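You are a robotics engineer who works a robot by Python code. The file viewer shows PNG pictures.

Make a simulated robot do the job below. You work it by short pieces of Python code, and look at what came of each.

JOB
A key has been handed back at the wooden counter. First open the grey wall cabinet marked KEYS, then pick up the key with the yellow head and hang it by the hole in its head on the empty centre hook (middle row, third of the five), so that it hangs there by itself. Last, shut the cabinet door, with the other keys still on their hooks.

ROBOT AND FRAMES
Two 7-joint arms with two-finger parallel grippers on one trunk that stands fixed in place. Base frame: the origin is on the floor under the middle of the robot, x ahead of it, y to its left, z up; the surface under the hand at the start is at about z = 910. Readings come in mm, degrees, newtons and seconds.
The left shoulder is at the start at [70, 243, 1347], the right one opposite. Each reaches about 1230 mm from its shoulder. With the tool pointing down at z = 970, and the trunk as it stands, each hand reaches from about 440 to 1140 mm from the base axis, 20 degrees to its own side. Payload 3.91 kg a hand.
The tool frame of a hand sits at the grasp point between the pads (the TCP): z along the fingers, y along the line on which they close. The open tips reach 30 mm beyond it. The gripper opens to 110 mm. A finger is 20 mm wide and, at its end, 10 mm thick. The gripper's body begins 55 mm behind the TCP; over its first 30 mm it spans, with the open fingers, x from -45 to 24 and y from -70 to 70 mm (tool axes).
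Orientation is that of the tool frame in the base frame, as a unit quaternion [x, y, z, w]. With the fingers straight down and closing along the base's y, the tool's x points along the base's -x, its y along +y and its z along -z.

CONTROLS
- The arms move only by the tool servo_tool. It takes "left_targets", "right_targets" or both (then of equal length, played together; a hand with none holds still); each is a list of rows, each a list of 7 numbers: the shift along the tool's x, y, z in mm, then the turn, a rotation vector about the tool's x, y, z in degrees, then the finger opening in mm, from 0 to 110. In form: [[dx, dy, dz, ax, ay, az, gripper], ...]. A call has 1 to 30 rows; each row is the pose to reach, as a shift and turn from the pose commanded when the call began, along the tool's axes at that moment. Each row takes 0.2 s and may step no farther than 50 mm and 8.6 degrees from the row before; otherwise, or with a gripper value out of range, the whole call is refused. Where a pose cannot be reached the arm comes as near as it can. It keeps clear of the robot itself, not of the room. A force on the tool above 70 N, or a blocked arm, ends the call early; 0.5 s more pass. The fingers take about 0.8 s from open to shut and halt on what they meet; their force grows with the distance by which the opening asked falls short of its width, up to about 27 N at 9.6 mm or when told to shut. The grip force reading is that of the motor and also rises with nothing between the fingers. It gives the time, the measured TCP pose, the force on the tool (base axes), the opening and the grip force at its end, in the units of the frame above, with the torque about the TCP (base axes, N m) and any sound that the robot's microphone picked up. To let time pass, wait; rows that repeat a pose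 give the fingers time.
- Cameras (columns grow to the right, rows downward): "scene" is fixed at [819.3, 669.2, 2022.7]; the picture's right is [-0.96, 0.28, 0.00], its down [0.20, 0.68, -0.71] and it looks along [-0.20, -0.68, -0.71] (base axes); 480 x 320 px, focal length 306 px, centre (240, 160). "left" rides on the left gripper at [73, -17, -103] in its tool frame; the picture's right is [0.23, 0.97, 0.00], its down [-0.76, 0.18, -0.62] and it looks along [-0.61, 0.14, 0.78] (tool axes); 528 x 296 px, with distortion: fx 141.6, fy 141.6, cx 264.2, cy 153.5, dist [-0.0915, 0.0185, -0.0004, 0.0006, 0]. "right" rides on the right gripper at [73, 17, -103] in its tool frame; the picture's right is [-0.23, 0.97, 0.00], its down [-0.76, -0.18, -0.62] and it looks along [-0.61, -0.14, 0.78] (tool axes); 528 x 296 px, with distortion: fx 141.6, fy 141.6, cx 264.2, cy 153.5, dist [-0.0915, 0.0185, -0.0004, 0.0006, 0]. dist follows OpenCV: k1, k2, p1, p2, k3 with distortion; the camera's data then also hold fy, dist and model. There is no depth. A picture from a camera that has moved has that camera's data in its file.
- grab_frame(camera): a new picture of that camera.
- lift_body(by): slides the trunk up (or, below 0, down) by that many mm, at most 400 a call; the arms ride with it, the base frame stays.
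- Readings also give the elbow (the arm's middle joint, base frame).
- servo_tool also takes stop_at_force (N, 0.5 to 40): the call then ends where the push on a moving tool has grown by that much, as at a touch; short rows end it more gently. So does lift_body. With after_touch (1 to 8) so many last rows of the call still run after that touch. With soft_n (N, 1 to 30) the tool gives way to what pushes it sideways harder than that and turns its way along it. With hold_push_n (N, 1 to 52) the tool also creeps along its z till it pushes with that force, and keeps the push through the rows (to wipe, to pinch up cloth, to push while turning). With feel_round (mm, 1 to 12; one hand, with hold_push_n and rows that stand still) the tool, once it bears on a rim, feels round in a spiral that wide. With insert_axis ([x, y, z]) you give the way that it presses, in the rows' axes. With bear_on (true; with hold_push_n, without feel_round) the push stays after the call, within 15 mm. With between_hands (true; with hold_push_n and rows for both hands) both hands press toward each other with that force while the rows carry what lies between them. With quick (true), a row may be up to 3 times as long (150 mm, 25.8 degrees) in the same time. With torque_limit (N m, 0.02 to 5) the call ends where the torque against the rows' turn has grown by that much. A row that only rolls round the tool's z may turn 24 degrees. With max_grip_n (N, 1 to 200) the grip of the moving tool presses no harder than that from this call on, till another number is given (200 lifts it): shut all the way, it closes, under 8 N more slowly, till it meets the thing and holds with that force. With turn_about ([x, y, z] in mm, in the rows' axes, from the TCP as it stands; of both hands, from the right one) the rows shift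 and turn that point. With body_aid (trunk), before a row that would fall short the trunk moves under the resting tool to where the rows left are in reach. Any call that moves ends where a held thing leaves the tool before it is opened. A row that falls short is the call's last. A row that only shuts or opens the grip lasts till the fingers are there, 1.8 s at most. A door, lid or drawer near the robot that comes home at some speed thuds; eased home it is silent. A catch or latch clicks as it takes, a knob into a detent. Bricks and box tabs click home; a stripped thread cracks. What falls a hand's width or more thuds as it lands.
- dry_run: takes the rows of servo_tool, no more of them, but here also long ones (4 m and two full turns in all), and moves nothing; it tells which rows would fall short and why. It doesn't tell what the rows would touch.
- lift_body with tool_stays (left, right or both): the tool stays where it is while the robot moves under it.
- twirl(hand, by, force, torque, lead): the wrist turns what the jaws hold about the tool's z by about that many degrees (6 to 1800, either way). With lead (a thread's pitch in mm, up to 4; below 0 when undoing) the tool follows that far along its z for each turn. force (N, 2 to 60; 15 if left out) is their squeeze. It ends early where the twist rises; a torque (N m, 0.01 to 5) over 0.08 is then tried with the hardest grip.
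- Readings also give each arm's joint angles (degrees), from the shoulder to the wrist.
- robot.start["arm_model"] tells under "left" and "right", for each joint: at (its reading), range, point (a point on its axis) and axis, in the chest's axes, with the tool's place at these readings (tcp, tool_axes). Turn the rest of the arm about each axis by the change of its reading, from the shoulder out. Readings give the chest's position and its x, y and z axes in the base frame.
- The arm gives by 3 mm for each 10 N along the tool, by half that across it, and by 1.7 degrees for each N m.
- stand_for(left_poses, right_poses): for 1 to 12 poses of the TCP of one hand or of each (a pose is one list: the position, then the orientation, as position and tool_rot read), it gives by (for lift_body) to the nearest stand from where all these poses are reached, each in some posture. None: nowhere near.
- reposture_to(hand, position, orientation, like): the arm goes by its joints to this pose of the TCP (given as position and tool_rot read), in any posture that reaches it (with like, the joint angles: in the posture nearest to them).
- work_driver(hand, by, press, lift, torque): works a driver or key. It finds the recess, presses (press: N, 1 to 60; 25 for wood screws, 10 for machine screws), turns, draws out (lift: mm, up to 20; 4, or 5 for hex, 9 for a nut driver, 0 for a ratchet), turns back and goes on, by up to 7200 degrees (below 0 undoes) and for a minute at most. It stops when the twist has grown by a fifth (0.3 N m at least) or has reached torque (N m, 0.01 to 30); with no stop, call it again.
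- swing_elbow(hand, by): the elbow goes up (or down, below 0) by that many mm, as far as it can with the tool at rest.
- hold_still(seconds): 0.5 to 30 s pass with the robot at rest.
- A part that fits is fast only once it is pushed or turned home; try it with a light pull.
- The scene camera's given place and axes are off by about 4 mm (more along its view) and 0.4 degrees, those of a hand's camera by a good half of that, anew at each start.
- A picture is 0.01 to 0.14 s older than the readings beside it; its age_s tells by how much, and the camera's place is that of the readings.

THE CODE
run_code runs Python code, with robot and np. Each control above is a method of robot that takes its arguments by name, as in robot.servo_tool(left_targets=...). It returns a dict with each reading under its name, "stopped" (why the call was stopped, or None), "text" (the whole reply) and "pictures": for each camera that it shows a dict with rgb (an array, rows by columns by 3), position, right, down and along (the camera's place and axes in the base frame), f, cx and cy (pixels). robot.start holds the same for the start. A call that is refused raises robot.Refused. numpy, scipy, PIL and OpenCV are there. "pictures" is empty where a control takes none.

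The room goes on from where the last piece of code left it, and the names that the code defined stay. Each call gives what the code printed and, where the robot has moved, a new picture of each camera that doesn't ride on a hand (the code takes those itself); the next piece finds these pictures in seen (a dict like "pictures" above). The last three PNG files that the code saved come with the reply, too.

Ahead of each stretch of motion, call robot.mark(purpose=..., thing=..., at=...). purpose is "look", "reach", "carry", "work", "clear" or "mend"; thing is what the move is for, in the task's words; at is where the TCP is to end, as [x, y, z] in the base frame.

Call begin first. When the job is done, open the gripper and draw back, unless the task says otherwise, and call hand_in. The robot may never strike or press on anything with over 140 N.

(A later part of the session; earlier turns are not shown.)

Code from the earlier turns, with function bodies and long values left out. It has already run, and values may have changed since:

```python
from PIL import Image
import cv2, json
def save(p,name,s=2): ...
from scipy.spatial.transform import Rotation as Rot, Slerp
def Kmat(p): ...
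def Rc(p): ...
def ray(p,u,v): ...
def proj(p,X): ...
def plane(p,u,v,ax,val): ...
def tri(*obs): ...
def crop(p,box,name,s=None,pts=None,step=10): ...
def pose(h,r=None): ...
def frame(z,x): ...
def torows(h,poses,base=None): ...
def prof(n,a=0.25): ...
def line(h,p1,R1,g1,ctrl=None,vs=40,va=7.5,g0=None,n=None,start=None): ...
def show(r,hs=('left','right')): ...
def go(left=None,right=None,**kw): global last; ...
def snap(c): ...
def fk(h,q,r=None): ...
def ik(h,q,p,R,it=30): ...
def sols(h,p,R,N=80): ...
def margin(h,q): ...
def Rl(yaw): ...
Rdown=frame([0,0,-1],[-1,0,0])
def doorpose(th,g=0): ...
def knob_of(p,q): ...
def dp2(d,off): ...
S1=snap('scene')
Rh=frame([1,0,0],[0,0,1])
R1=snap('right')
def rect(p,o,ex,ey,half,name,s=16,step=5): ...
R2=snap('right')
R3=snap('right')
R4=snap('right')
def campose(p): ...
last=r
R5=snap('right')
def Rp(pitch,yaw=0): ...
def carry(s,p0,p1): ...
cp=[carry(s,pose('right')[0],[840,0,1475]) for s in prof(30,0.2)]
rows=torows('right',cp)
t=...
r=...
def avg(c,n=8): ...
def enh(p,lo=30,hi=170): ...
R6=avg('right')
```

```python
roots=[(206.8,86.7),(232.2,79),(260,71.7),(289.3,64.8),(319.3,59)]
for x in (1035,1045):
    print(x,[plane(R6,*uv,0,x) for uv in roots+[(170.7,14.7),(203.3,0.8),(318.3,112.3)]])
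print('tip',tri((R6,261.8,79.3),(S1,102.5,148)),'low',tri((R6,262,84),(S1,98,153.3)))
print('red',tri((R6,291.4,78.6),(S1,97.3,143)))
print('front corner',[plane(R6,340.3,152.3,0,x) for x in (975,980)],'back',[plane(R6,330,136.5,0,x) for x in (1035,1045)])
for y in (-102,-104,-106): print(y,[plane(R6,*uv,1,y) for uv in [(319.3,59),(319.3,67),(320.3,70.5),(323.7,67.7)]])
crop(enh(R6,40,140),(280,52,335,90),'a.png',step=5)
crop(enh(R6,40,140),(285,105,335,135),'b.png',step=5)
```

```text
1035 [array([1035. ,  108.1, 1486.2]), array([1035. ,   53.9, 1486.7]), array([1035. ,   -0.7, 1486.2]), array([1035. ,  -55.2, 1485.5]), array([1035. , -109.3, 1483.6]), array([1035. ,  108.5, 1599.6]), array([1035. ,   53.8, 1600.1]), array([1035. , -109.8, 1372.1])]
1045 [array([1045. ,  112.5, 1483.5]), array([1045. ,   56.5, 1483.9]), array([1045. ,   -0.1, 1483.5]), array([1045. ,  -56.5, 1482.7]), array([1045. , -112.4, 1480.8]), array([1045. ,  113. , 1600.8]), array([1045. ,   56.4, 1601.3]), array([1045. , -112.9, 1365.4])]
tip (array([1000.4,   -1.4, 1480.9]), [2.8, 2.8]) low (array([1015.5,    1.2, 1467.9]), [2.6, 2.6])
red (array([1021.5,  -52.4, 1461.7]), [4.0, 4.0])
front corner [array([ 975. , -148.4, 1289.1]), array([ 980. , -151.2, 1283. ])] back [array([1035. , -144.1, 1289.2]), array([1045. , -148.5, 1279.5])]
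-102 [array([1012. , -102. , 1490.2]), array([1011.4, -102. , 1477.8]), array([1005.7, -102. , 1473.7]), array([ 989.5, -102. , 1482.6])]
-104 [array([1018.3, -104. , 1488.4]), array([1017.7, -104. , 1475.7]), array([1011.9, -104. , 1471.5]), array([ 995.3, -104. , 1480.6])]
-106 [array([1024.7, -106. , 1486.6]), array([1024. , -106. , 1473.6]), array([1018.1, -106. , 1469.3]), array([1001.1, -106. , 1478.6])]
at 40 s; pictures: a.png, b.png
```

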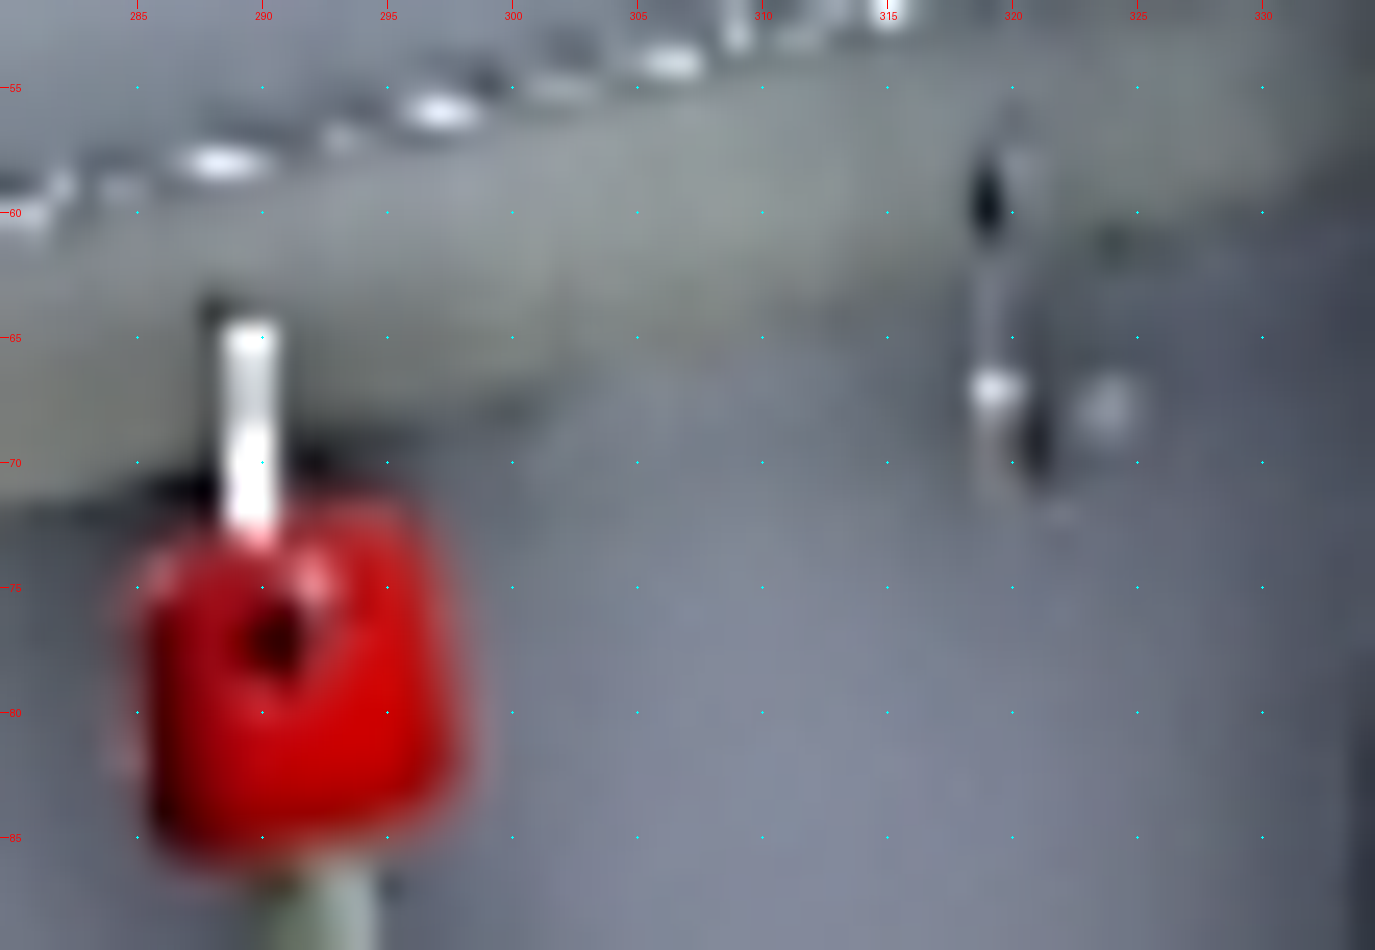

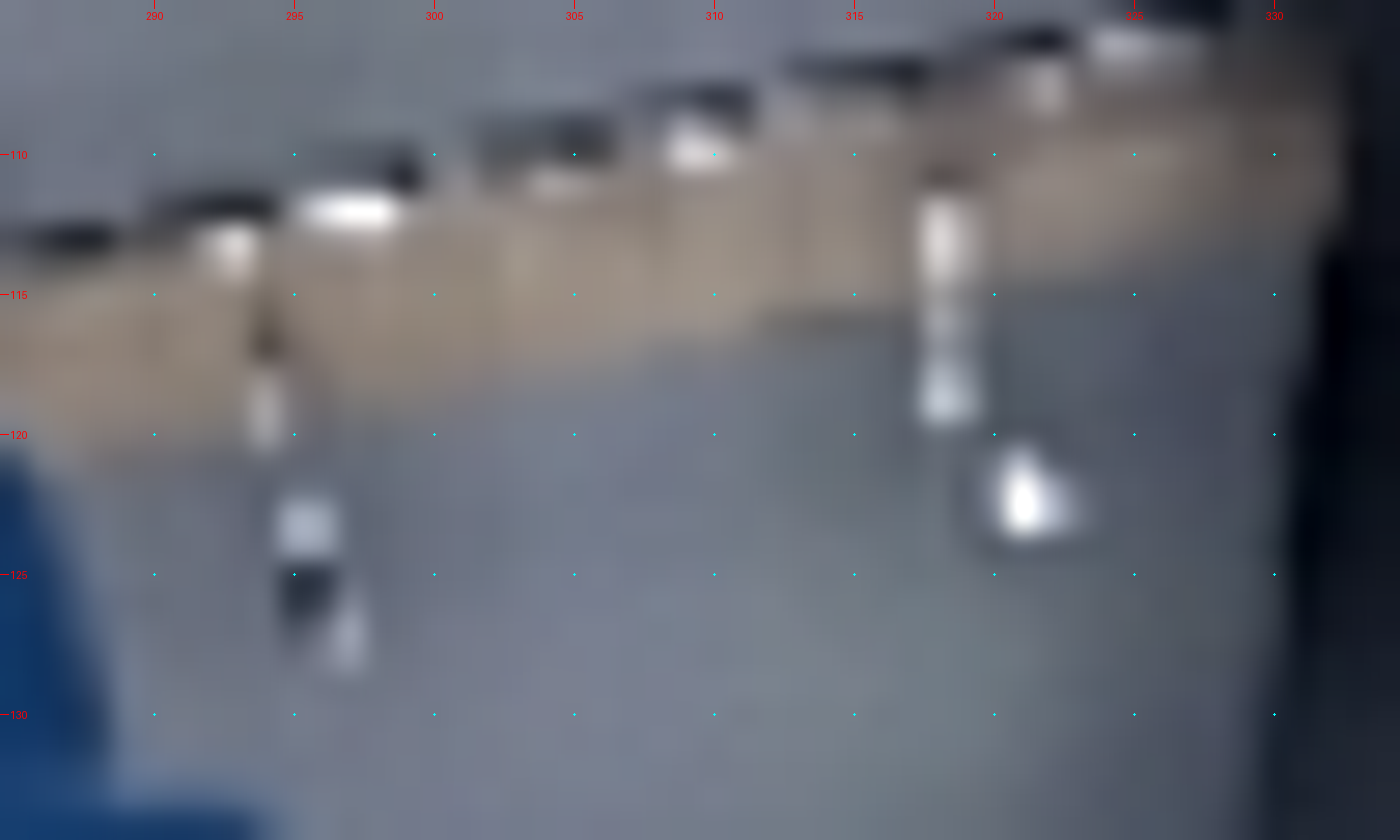

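```python
HOLE=np.array([2.5,0,28.])
def hp(h,pitch,g=0,yaw=0):
    R=Rp(pitch,yaw);return (np.array(h,float)-R.apply(HOLE),R,g)
r=go(right=line('right',*hp([958,0,1484],20),vs=20));show(r,['right'])
R7=avg('right');R7['read']=pose('right');print(campose(R7)[0]);save(R7,'right.png',3)
crop(enh(R7,35,150),(160,55,380,150),'a.png')
```

```text
t 41.7 stopped None chest [12.9, 3.5, 1348.1]
right {'position': [931.4, -1.1, 1491.6], 'tool_rot': [0.817, 0.001, 0.576, 0.001], 'force': [-0.4, 0.3, 0.0], 'moment': [0.03, 0.0, 0.01], 'gripper_width': 22.1, 'grasp_force': 15.6, 'joint angles': [100.7, 27.2, -80.7, 97.6, -145.5, 78.2, 71.9], 'elbow': [555.8, -456.2, 1445.7]}
[ 931.2   -0.8 1492. ]
at 42 s; pictures: scene, right.png, a.png
```

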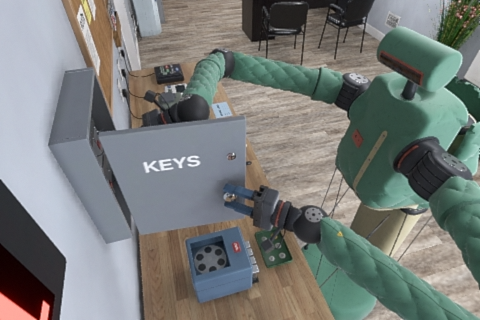

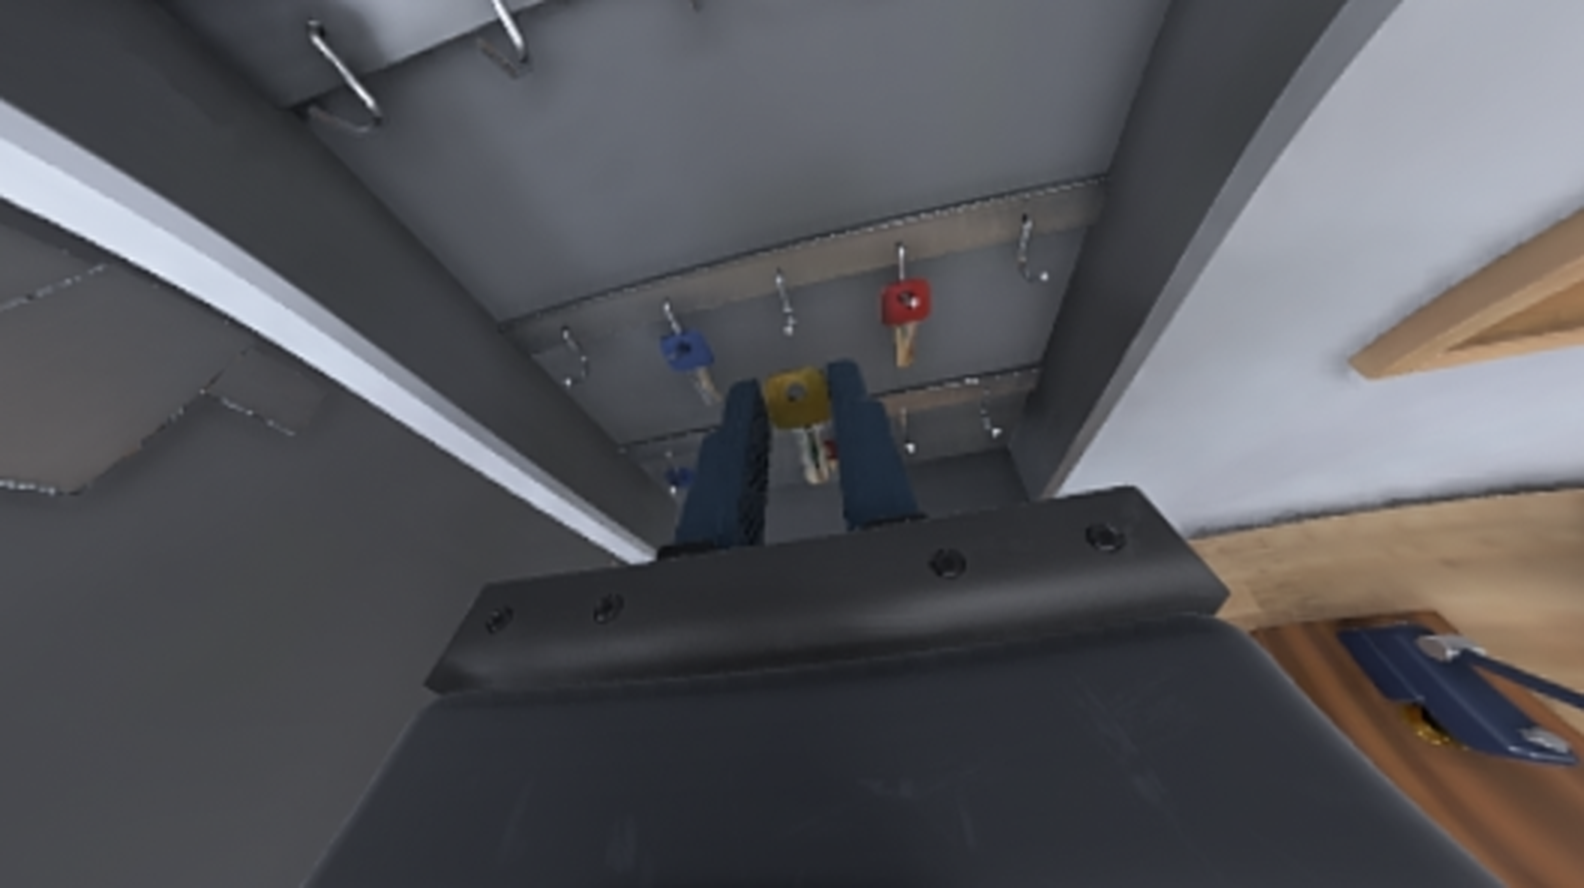

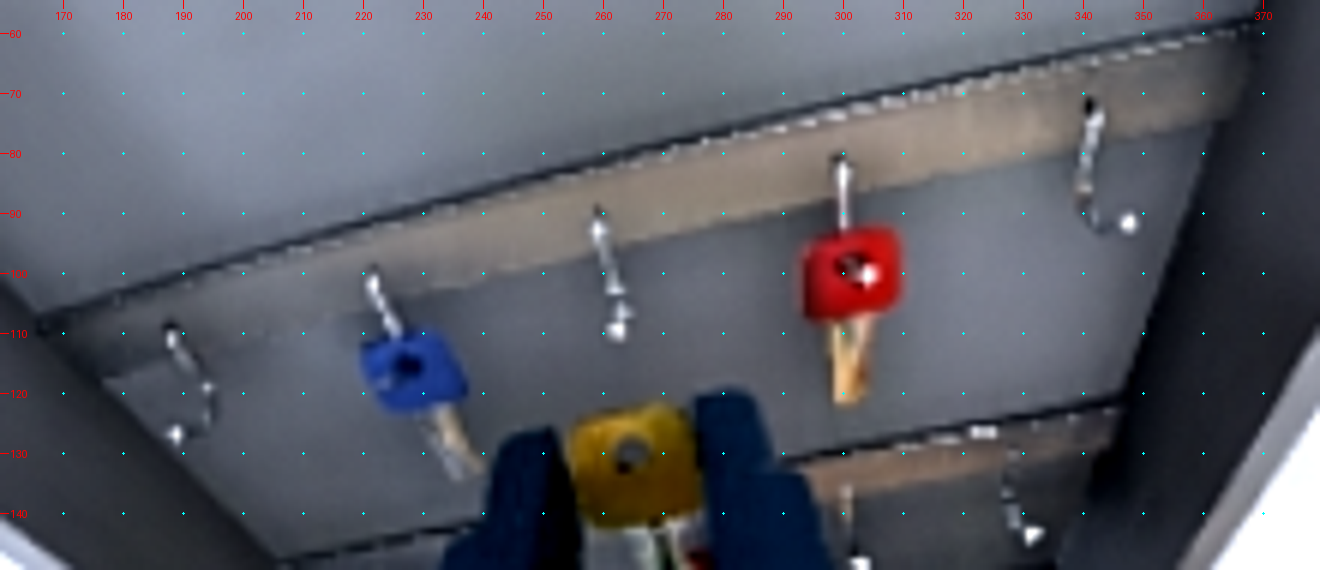

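```python
def peak(p,u,v,r=2):
    g=p['f32'].mean(2);u,v=int(round(u)),int(round(v));w=g[v-r:v+r+1,u-r:u+r+1]
    w=np.clip(w-(w.max()+np.median(w))/2*0.9,0,None);yy,xx=np.mgrid[v-r:v+r+1,u-r:u+r+1]
    return np.array([(w*xx).sum(),(w*yy).sum()])/w.sum()
t7=[peak(R7,*uv) for uv in [(188.7,126.7),(262.2,109.5),(304,100),(347.6,91.5),(331.5,143.5)]];print(t7)
for x in (1000,1005,1010): print(x,[plane(R7,*uv,0,x) for uv in t7])
print(tri((R7,*t7[1]),(R6,261.8,79.6)),tri((R7,*t7[3]),(R6,323.8,67.7)),tri((R7,*t7[2]),(R6,292,74.5)),tri((R7,*t7[4]),(R6,321.5,122.2)))
r7=[(188,109.7),(221.5,100.7),(259.2,91),(299.8,81.5),(341.6,73)]
print([tri((R7,*a),(R6,*b)) for a,b in zip(r7,roots)])
E=enh(R7,35,140)
ims=[rect(E,[1020,109,1590],[1,0,0],[0,0,-1],25,'a.png',s=12),rect(E,[1020,54,1590],[1,0,0],[0,0,-1],25,'a.png',s=12),rect(E,[1020,109,1475],[1,0,0],[0,0,-1],25,'a.png',s=12),rect(E,[1020,-110,1475],[1,0,0],[0,0,-1],25,'a.png',s=12)]
def mosaic(ims,name,nc=2):
    w,h=ims[0].size;M=Image.new('RGB',(w*nc,h*((len(ims)+nc-1)//nc)))
    for i,im in enumerate(ims):M.paste(im,((i%nc)*w,(i//nc)*h))
    M.save(name)
mosaic(ims,'a.png')
crop(E,(245,82,285,146),'b.png',step=5)
```

```text
[array([189. , 126.8]), array([262.6, 109.3]), array([304.2, 100.5]), array([347.7,  91.7]), array([331.4, 143.3])]
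1000 [array([1000. ,  104.3, 1477.4]), array([1000. ,   -0.8, 1477.3]), array([1000. ,  -52.9, 1477.1]), array([1000. , -105.4, 1477.5]), array([1000. , -104.8, 1368.8])]
1005 [array([1005. ,  108.6, 1473.2]), array([1005. ,   -0.2, 1473.1]), array([1005. ,  -54.1, 1472.9]), array([1005. , -108.5, 1473.3]), array([1005. , -107.9, 1360.8])]
1010 [array([1010.,  113., 1469.]), array([1010. ,    0.4, 1468.9]), array([1010. ,  -55.4, 1468.7]), array([1010. , -111.7, 1469.1]), array([1010. , -111. , 1352.8])]
(array([ 988.7,   -2.9, 1486.7]), [0.7, 0.7]) (array([ 997.8, -104.6, 1479.5]), [0.5, 0.5]) (array([ 995.8,  -52.3, 1480.7]), [0.6, 0.6]) (array([ 999.7, -105.4, 1369.5]), [0.8, 0.8])
[(array([1019.9,  101.4, 1490.5]), [0.2, 0.2]), (array([1018.2,   49.8, 1491.4]), [0.2, 0.2]), (array([1020.3,   -1.2, 1490.3]), [0.5, 0.5]), (array([1023.6,  -53.3, 1488.5]), [0.5, 0.5]), (array([1027.1, -106.8, 1485.9]), [0.1, 0.1])]
at 42 s; pictures: a.png, b.png
```

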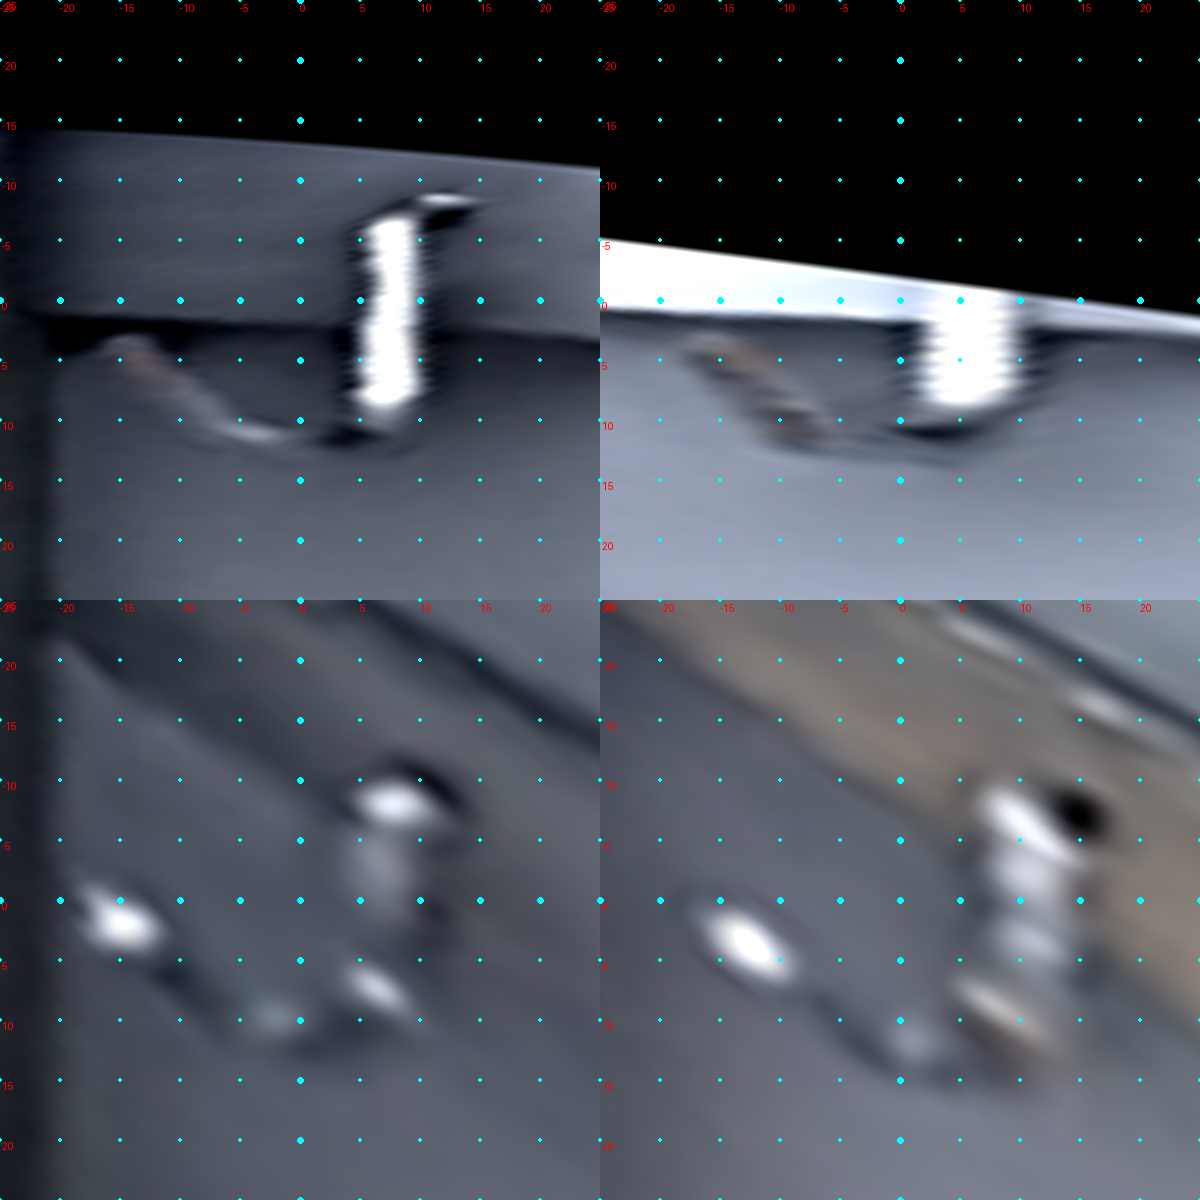

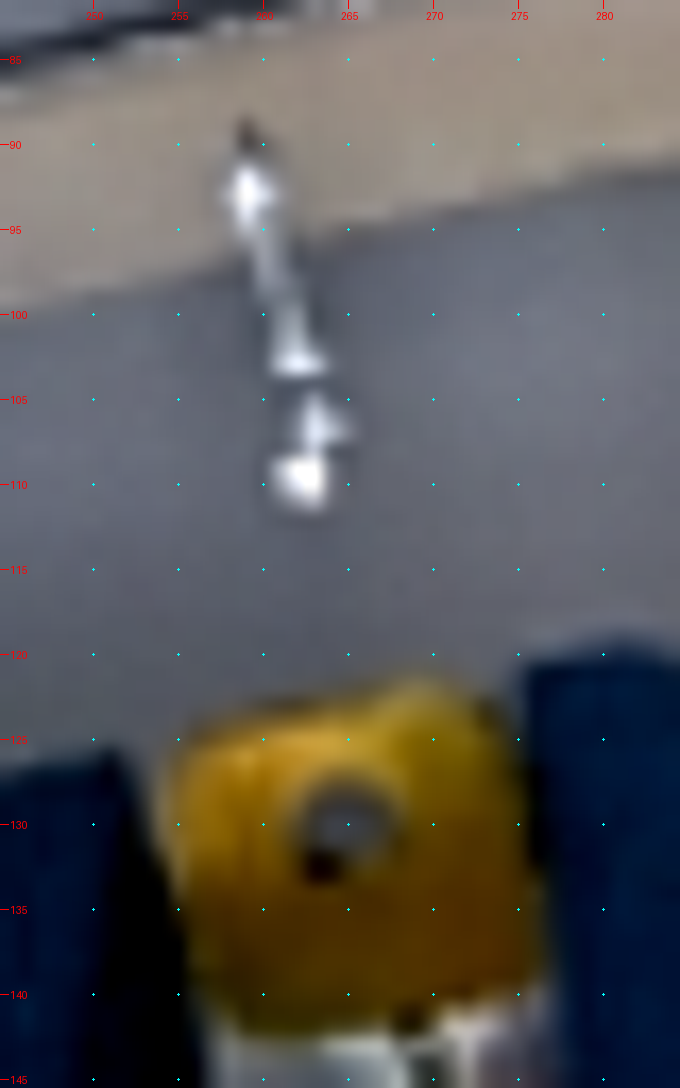

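```python
HP=np.array([264.8,129.9])
o,d=ray(R7,*HP);dt=Rp(20).inv().apply(d);DH=(28+103)/dt[2];print(d.round(3).tolist(),DH,np.array([73,17,-103])+dt*DH)
TIP=plane(R7,262.6,109.6,0,1000)
mv=TIP-18*d-(o+DH*d);print(TIP,mv)
def shift(mv,n,g=0,**kw):
    global last
    m=Rp(20).inv().apply(mv)
    r=robot.servo_tool(right_targets=[[*map(float,m*s),0,0,0,g] for s in prof(n)],**kw);last=r;return r
r=shift(mv,9,stop_at_force=4);show(r,['right'])
R8=avg('right');R8['read']=pose('right');print(campose(R8)[0])
E=enh(R8,25,140)
crop(E,(160,70,380,170),'a.png')
crop(E,(245,102,285,146),'b.png',step=5,pts=[proj(R8,TIP)])
```

```text
[0.665, 0.104, -0.739] 149.17541538250077 [ 3.3  1.5 28. ]
[1000.    -0.7 1476.9] [29.8 -0.6  4.8]
t 44.2 stopped None chest [13.1, 3.8, 1348.0]
right {'position': [960.8, -2.6, 1497.6], 'tool_rot': [0.817, 0.002, 0.576, 0.0], 'force': [-0.9, 0.1, -0.5], 'moment': [0.04, 0.01, 0.02], 'gripper_width': 22.1, 'grasp_force': 15.5, 'joint angles': [100.6, 25.9, -80.4, 93.2, -145.4, 75.7, 69.9], 'elbow': [565.4, -445.5, 1446.4]}
[ 960.    -1.9 1498.6]
at 44 s; pictures: scene, a.png, b.png
```

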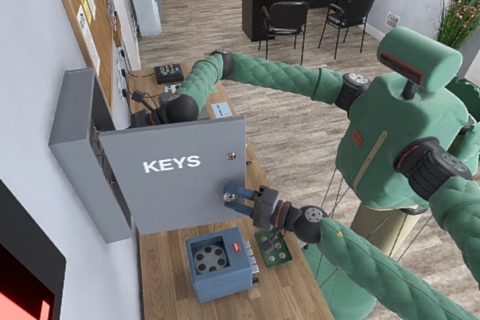

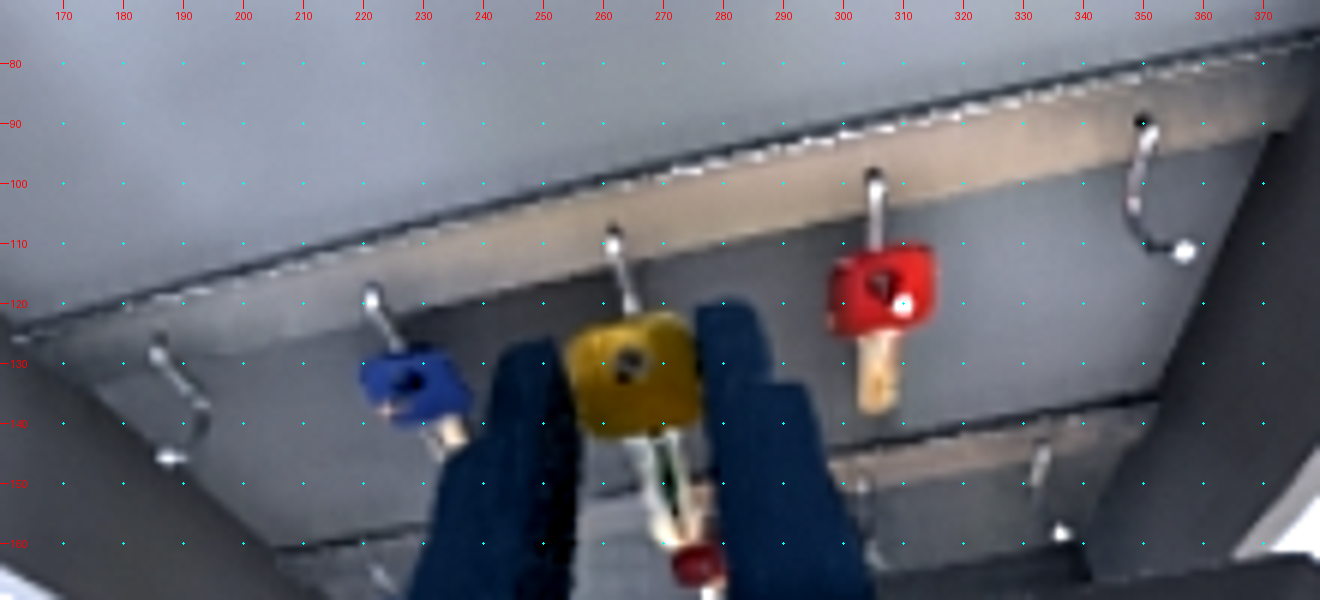

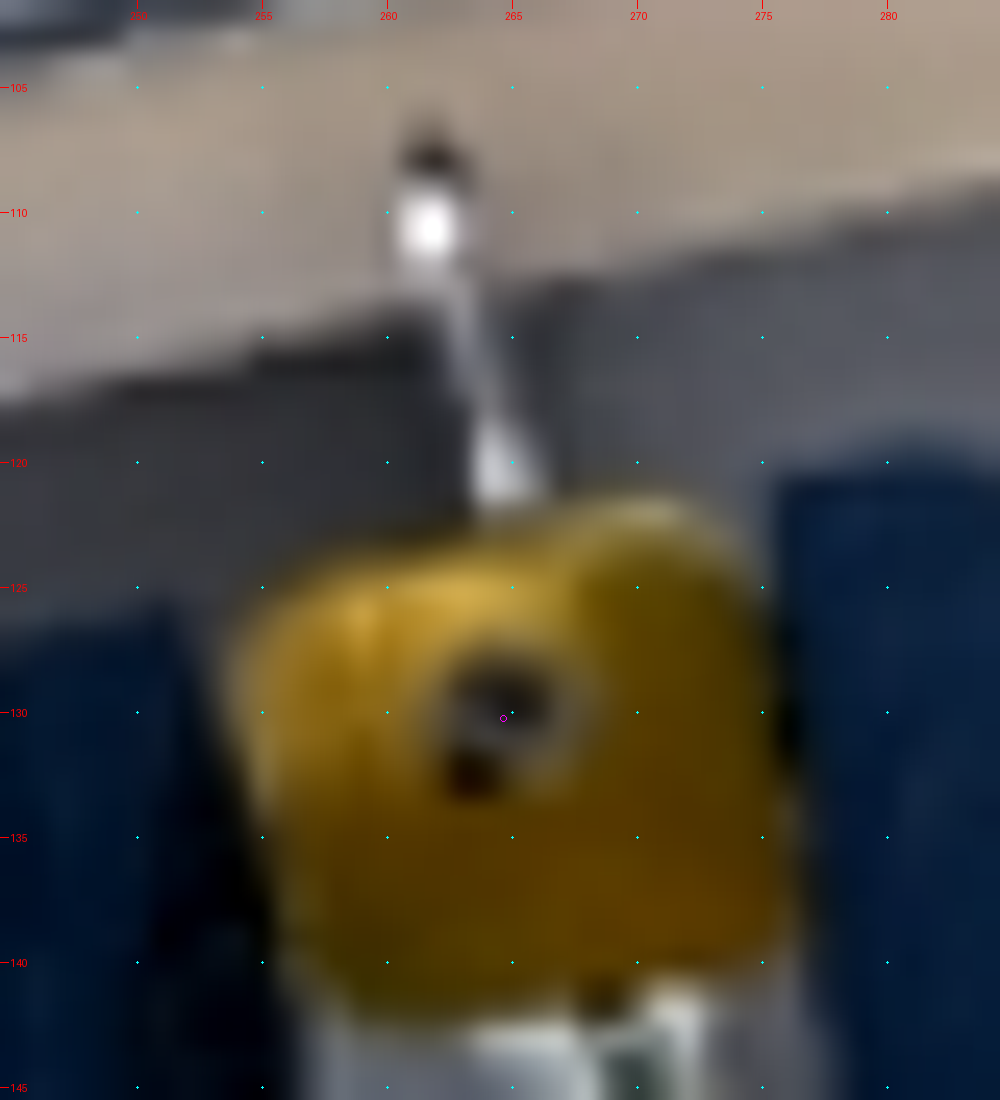

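```python
t8=[peak(R8,*uv) for uv in [(187.3,145.6),(310,120),(357,111.3),(336.4,158.3)]];print(t8)
X8=[plane(R8,*uv,0,1000) for uv in t8];print(X8)
mid=(X8[0]+X8[2])/2;print('mid',mid,proj(R8,mid),proj(R8,2*X8[1]-X8[2]))
for a,b in zip(t8,[t7[0],t7[2],t7[3],t7[4]]): print(tri((R8,*a),(R7,*b)))
print(tri((R8,*t8[2]),(R7,*t7[3]),(R6,323.8,67.7)),tri((R8,*t8[1]),(R7,*t7[2]),(R6,292,74.5)))
# width of the red head against the held one
def width(p,o,ex,ey,ch):
    g=np.arange(-20,20,.1);out=[]
    for k in (-2,0,2):
        X=np.array(o)+g[:,None]*np.array(ex)+k*np.array(ey);uv=proj(p,X).astype(np.float32)
        out.append(cv2.remap(p['f32'],uv[None,:,0],uv[None,:,1],cv2.INTER_LINEAR)[0]@ch)
    s=np.mean(out,0);lo=np.median(np.r_[s[:40],s[-40:]]);hi=np.median(s[130:270]);i=np.where(s>(lo+hi)/2)[0];return g[i[0]],g[i[-1]],g[i[-1]]-g[i[0]]
print(width(R2,[440,281.5,913],[0,1,0],[1,0,0],[0,1,-1]),width(R1,[440,281.5,913],[0,1,0],[1,0,0],[0,1,-1]))
for p,uv in ((R8,(306.7,122)),(R7,(301.7,103.5)),(R6,(291.5,81.5))):
    c=plane(p,*uv,0,1014);print(c,width(p,c,[0,1,0],[0,0,1],[1,-1,0]))
ims=[rect(E,[1010,y,1477],[1,0,0],[0,0,-1],25,'a.png',s=12) for y in (X8[0][1],X8[2][1])];mosaic(ims,'a.png')
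```

```text
[array([187.6, 145.8]), array([310.2, 120.4]), array([356.9, 111.5]), array([336.2, 158.6])]
[array([1000. ,  102.4, 1478.1]), array([1000. ,  -54. , 1478.2]), array([1000. , -106.6, 1478.3]), array([1000. , -106.2, 1369. ])]
mid [1000.    -2.1 1478.2] [265.6 129.3] [265.  129.5]
(array([1004.5,  107.7, 1473.4]), [0.5, 0.5])
(array([1002.9,  -54.3, 1474.8]), [0.7, 0.7])
(array([1001. , -106.7, 1476.9]), [0.7, 0.7])
(array([ 999.6, -105.3, 1369.5]), [0.7, 0.7])
(array([ 998.7, -105.2, 1479.2]), [0.6, 0.9, 0.2]) (array([ 997.7,  -52.9, 1480. ]), [0.7, 1.0, 0.3])
Traceback (most recent call last):
  File "code28", line 14, in <module>
    print(width(R2,[440,281.5,913],[0,1,0],[1,0,0],[0,1,-1]),width(R1,[440,281.5,913],[0,1,0],[1,0,0],[0,1,-1]))
          ~~~~~^^^^^^^^^^^^^^^^^^^^^^^^^^^^^^^^^^^^^^^^^^^^^
  File "code28", line 12, in width
    out.append(cv2.remap(p['f32'],uv[None,:,0],uv[None,:,1],cv2.INTER_LINEAR)[0]@ch)
                         ~^^^^^^^
KeyError: 'f32'
at 44 s; pictures: none, as the robot has not moved
```

```python
for p in (R1,R2,R3): p['f32']=p['rgb'].astype(np.float32)
print(width(R2,[440,281.5,913],[0,1,0],[1,0,0],[0,1,-1]),width(R1,[440,281.5,913],[0,1,0],[1,0,0],[0,1,-1]))
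for p,uv in ((R8,(306.7,121)),(R7,(301.7,103)),(R6,(291.5,81.5))):
    c=plane(p,*uv,0,1014);print(c,width(p,c,[0,1,0],[0,0,1],[1,-1,0]))
ims=[rect(E,[1010,y,1477],[1,0,0],[0,0,-1],25,'a.png',s=12) for y in (X8[0][1],X8[2][1])]
ims+=[rect(enh(R7,35,140),[1010,104.3,1587],[1,0,0],[0,0,-1],25,'a.png',s=12),rect(enh(S1,35,140),[1010,2,1474],[1,0,0],[0,0,-1],25,'a.png',s=12)]
mosaic(ims,'a.png')
```

```text
(np.float64(-10.499999999999865), np.float64(12.000000000000455), np.float64(22.50000000000032)) (np.float64(-10.499999999999865), np.float64(11.800000000000452), np.float64(22.300000000000317))
[1014.   -53.9 1462.9] (np.float64(-11.099999999999874), np.float64(9.900000000000425), np.float64(21.0000000000003))
[1014.  -53. 1462.] (np.float64(-10.89999999999987), np.float64(9.700000000000422), np.float64(20.600000000000293))
[1014.   -53.2 1462.8] (np.float64(-10.89999999999987), np.float64(8.600000000000406), np.float64(19.500000000000277))
at 44 s; pictures: a.png
```

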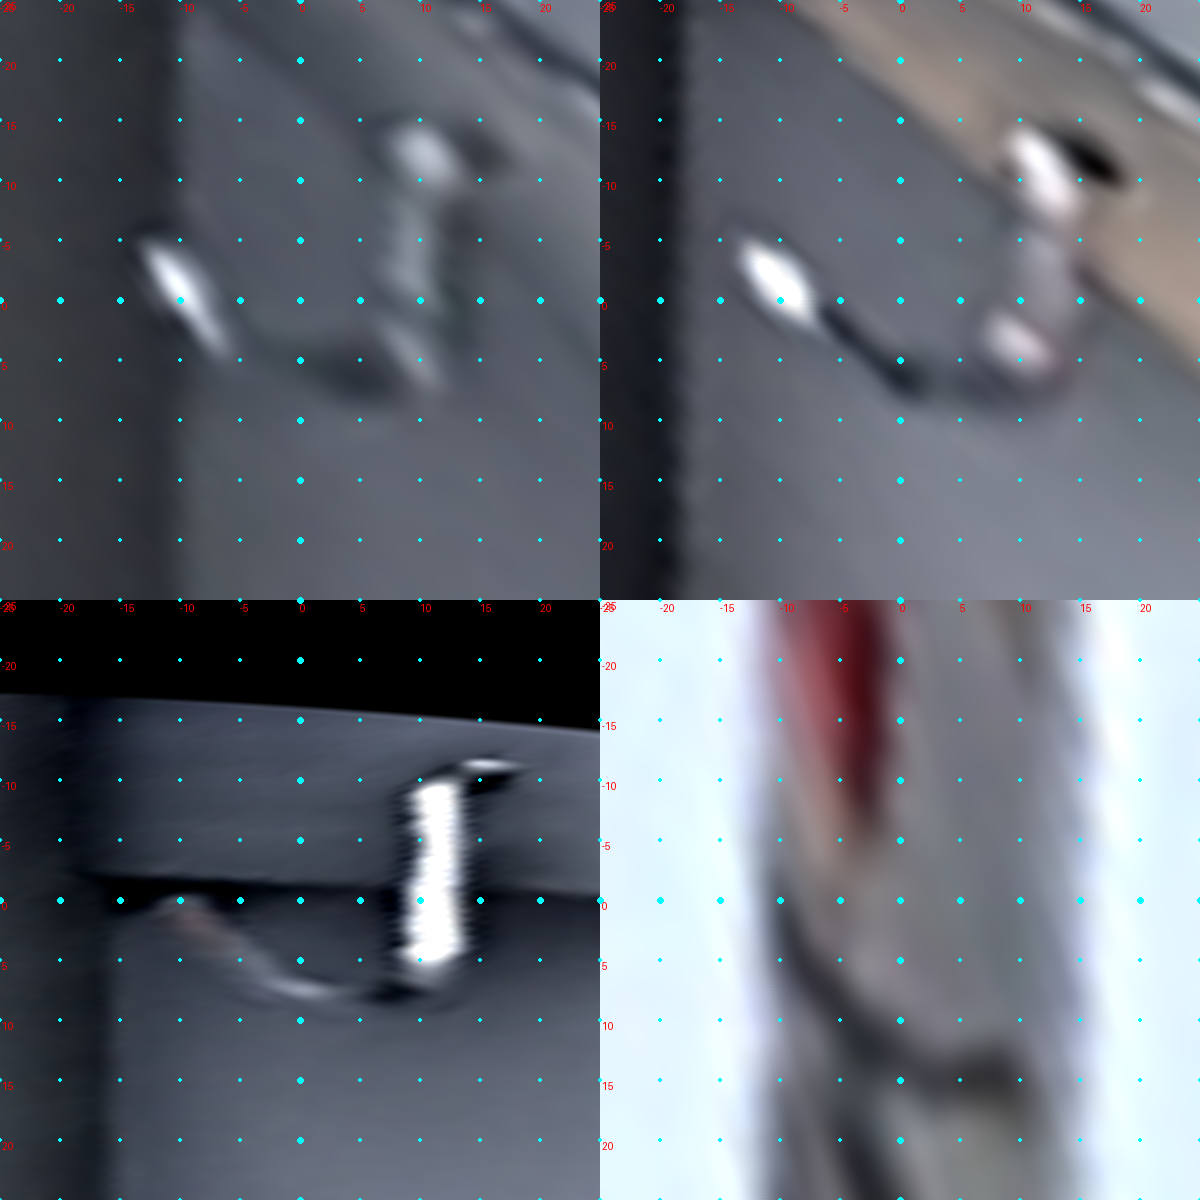

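```python
o,d=ray(R8,*HP);TIP=plane(R8,264.9,129.4,0,1000)
mv=TIP-2*d-(o+DH*d);print(mv)
r=shift(mv,8,stop_at_force=3);show(r,['right'])
R9=avg('right');R9['read']=pose('right');print(campose(R9)[0])
E=enh(R9,25,140)
crop(E,(160,70,380,170),'a.png')
crop(E,(245,102,285,146),'b.png',step=5,pts=[proj(R9,TIP)])
```

```text
[ 11.7   1.5 -12.2]
t 46.2 stopped None chest [13.2, 3.8, 1348.0]
right {'position': [971.4, -0.6, 1486.8], 'tool_rot': [0.817, 0.001, 0.576, 0.001], 'force': [0.2, 0.0, -0.6], 'moment': [0.03, 0.01, 0.02], 'gripper_width': 22.1, 'grasp_force': 15.9, 'joint angles': [99.8, 25.4, -80.7, 92.0, -146.2, 74.7, 69.9], 'elbow': [568.7, -442.7, 1441.3]}
[ 970.5    1.1 1487.9]
at 46 s; pictures: scene, a.png, b.png
```

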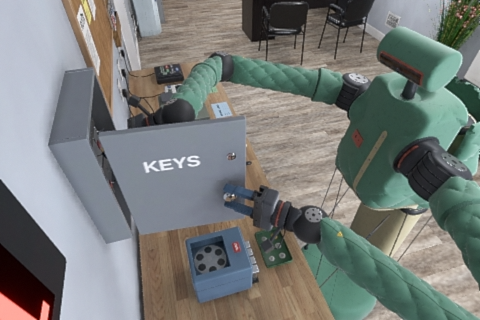

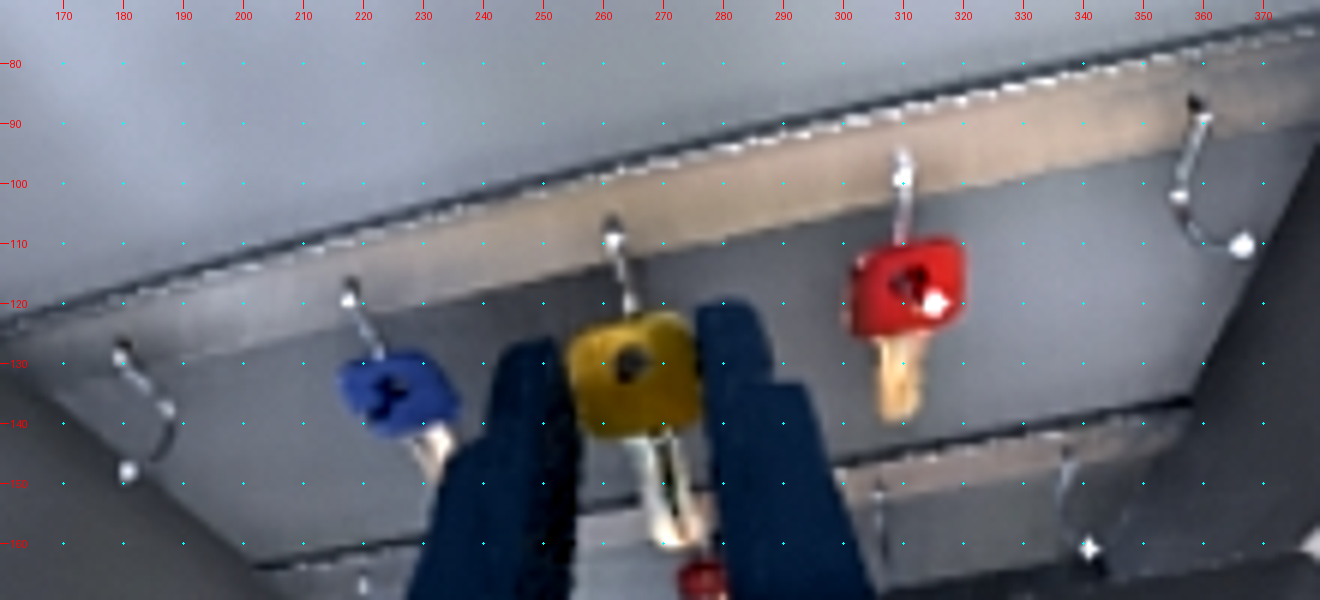

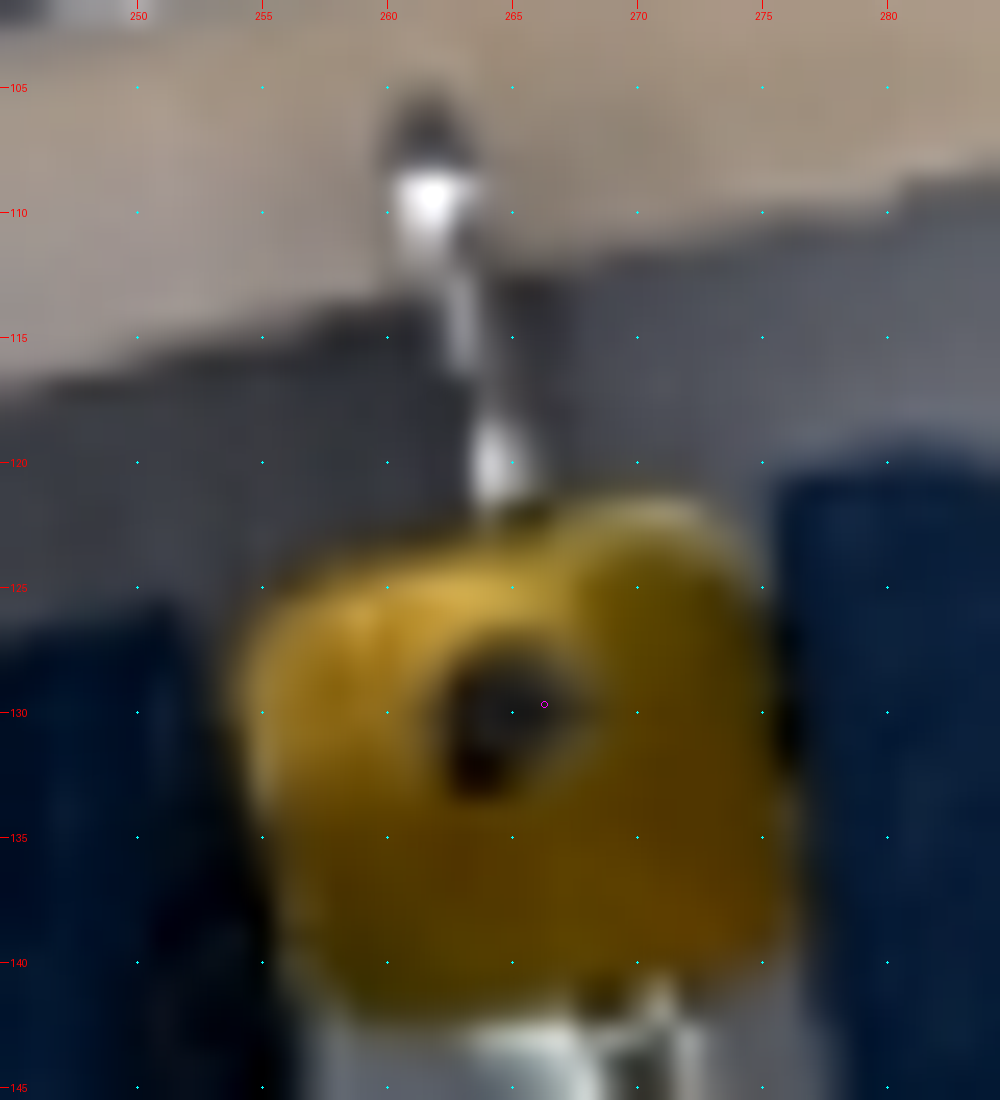

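```python
def rel(p,uvs,sp=52.25):
    ts=[peak(p,*uv) for uv in uvs];A=np.zeros((3,3));b=np.zeros(3)
    for t,k in zip(ts,(2,-1,-2)):
        o,d=ray(p,*t);M=np.eye(3)-np.outer(d,d);A+=M;b+=M@(o-np.array([0,k*sp,0]))
    T=np.linalg.solve(A,b);o,d=ray(p,*HP)
    print('tip',T,'px',proj(p,T),'hole-tip',o+DH*d-T);return T,o+DH*d-T
rel(R8,[(187.3,145.6),(310,120),(357,111.3)])
T9,e9=rel(R9,[(180.7,148),(315,119.7),(366.4,110.2)])
if np.linalg.norm(proj(R9,T9)-HP)<1.3:
    r=shift(np.array([9,0.2,-7.8]),8,stop_at_force=3);show(r,['right'])
    R10=avg('right');print(campose(R10)[0])
    E=enh(R10,20,130)
    crop(E,(160,70,380,170),'a.png')
    crop(E,(245,102,285,146),'b.png',step=5,pts=[proj(R10,T9)])
```

```text
tip [1000.1   -2.  1478.1] px [265.5 129.3] hole-tip [-13.1  -1.   13.8]
tip [ 999.3   -0.7 1478.6] px [265.7 130.1] hole-tip [-1.8  0.6  2.5]
t 48.2 stopped None chest [13.0, 3.9, 1348.0]
right {'position': [980.6, -0.3, 1478.6], 'tool_rot': [0.817, 0.002, 0.576, 0.0], 'force': [-1.3, 0.8, -0.9], 'moment': [-0.02, 0.0, 0.02], 'gripper_width': 22.1, 'grasp_force': 16.2, 'joint angles': [99.2, 25.1, -80.8, 91.0, -146.7, 73.8, 69.8], 'elbow': [567.7, -437.8, 1432.6]}
[ 980.4    1.5 1479.8]
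at 48 s; pictures: scene, a.png, b.png
```

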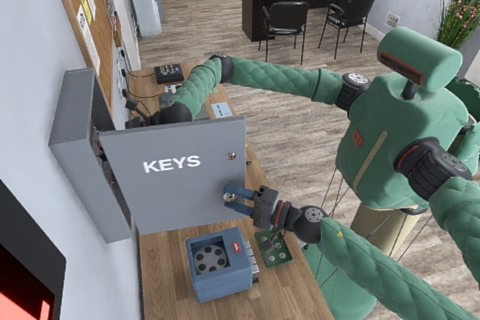

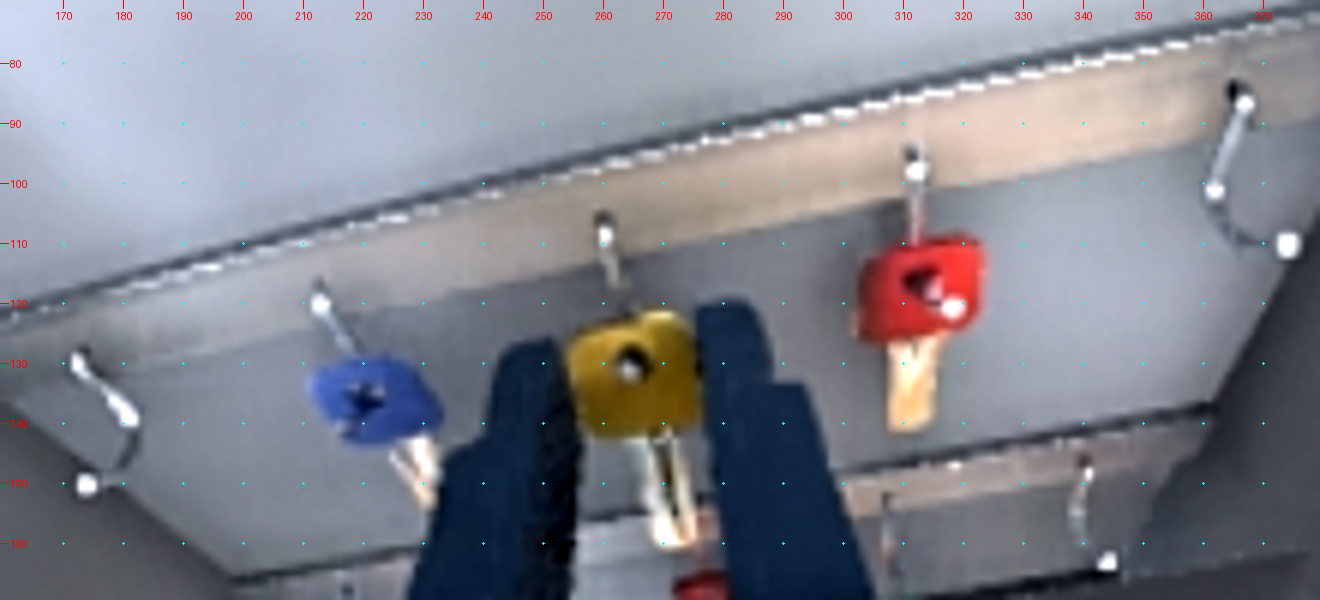

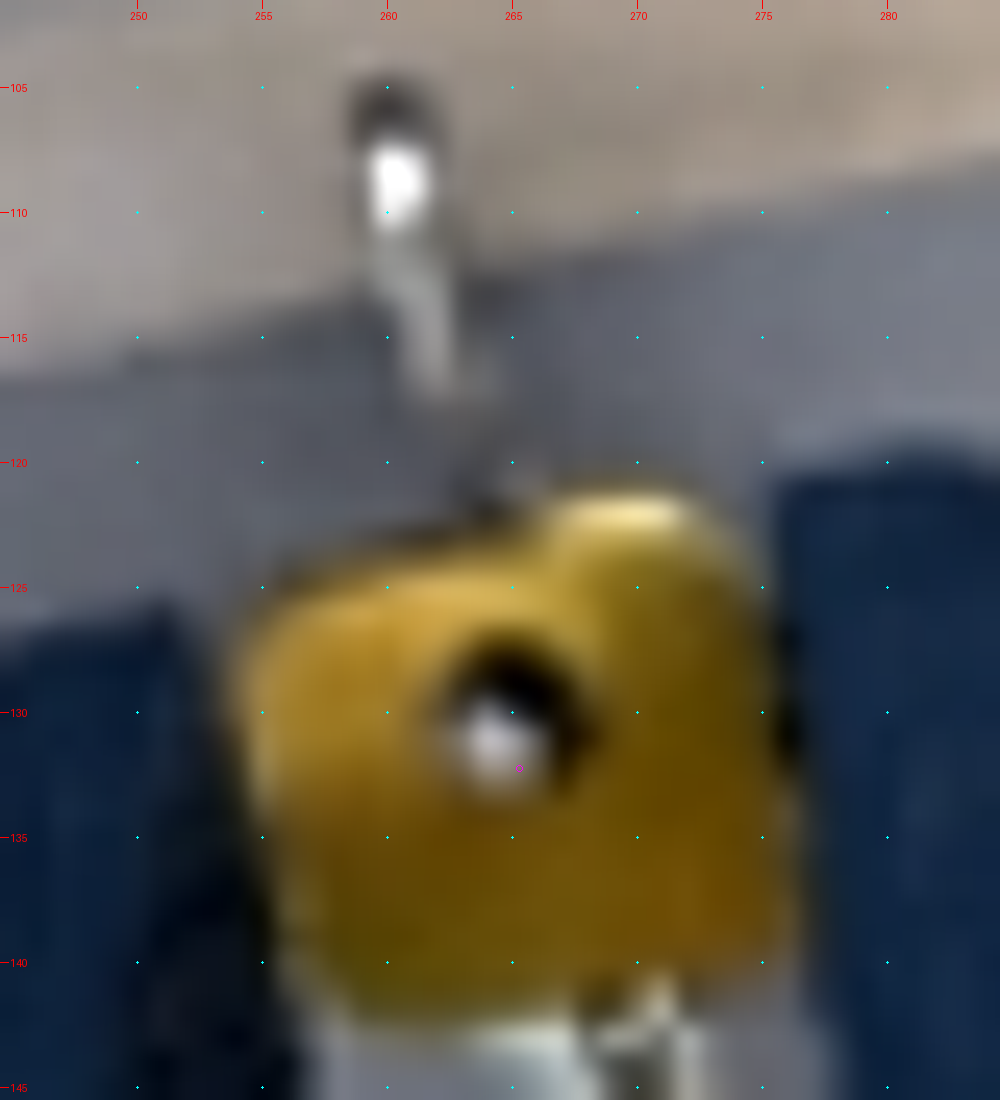

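```python
T10,e10=rel(R10,[(173.8,150),(318.3,120.5),(374,110)])
print('red hole',plane(R10,313,117,1,T10[1]-52.25)-T10,'blue hole',plane(R10,220.3,135.7,1,T10[1]+52.25)-T10)
mv=np.array([12.5,0,-8.5])-e10;print(mv)
m=Rp(20).inv().apply(mv);rv=(Rp(20).inv()*Rp(8)).as_rotvec(degrees=True)
rows=[[*map(float,m*s),*map(float,rv*s),0] for s in prof(10)]
assert np.linalg.norm(mv)<9
r=robot.servo_tool(right_targets=rows,turn_about=[3,0,28],stop_at_force=3);last=r;show(r,['right'])
R11=avg('right');print(campose(R11)[0])
E=enh(R11,20,130)
crop(E,(150,70,400,180),'a.png')
crop(E,(245,98,285,146),'b.png',step=5,pts=[proj(R11,T10)])
```

```text
tip [1000.4    0.  1478.9] px [264.5 131.3] hole-tip [ 6.9  0.4 -5.8]
red hole [ 16.3 -52.3 -11.1] blue hole [13.9 52.2 -7.8]
[ 5.6 -0.4 -2.7]
t 50.6 stopped None chest [13.0, 3.3, 1346.7]
right {'position': [985.9, 0.1, 1470.0], 'tool_rot': [0.753, 0.001, 0.658, 0.002], 'force': [-0.2, -0.3, -0.5], 'moment': [-0.02, -0.03, 0.0], 'gripper_width': 22.1, 'grasp_force': 16.2, 'joint angles': [97.3, 26.0, -83.1, 93.2, -161.6, 70.1, 77.0], 'elbow': [568.5, -448.4, 1414.2]}
[ 985.6   -0.6 1470.4]
at 51 s; pictures: scene, a.png, b.png
```

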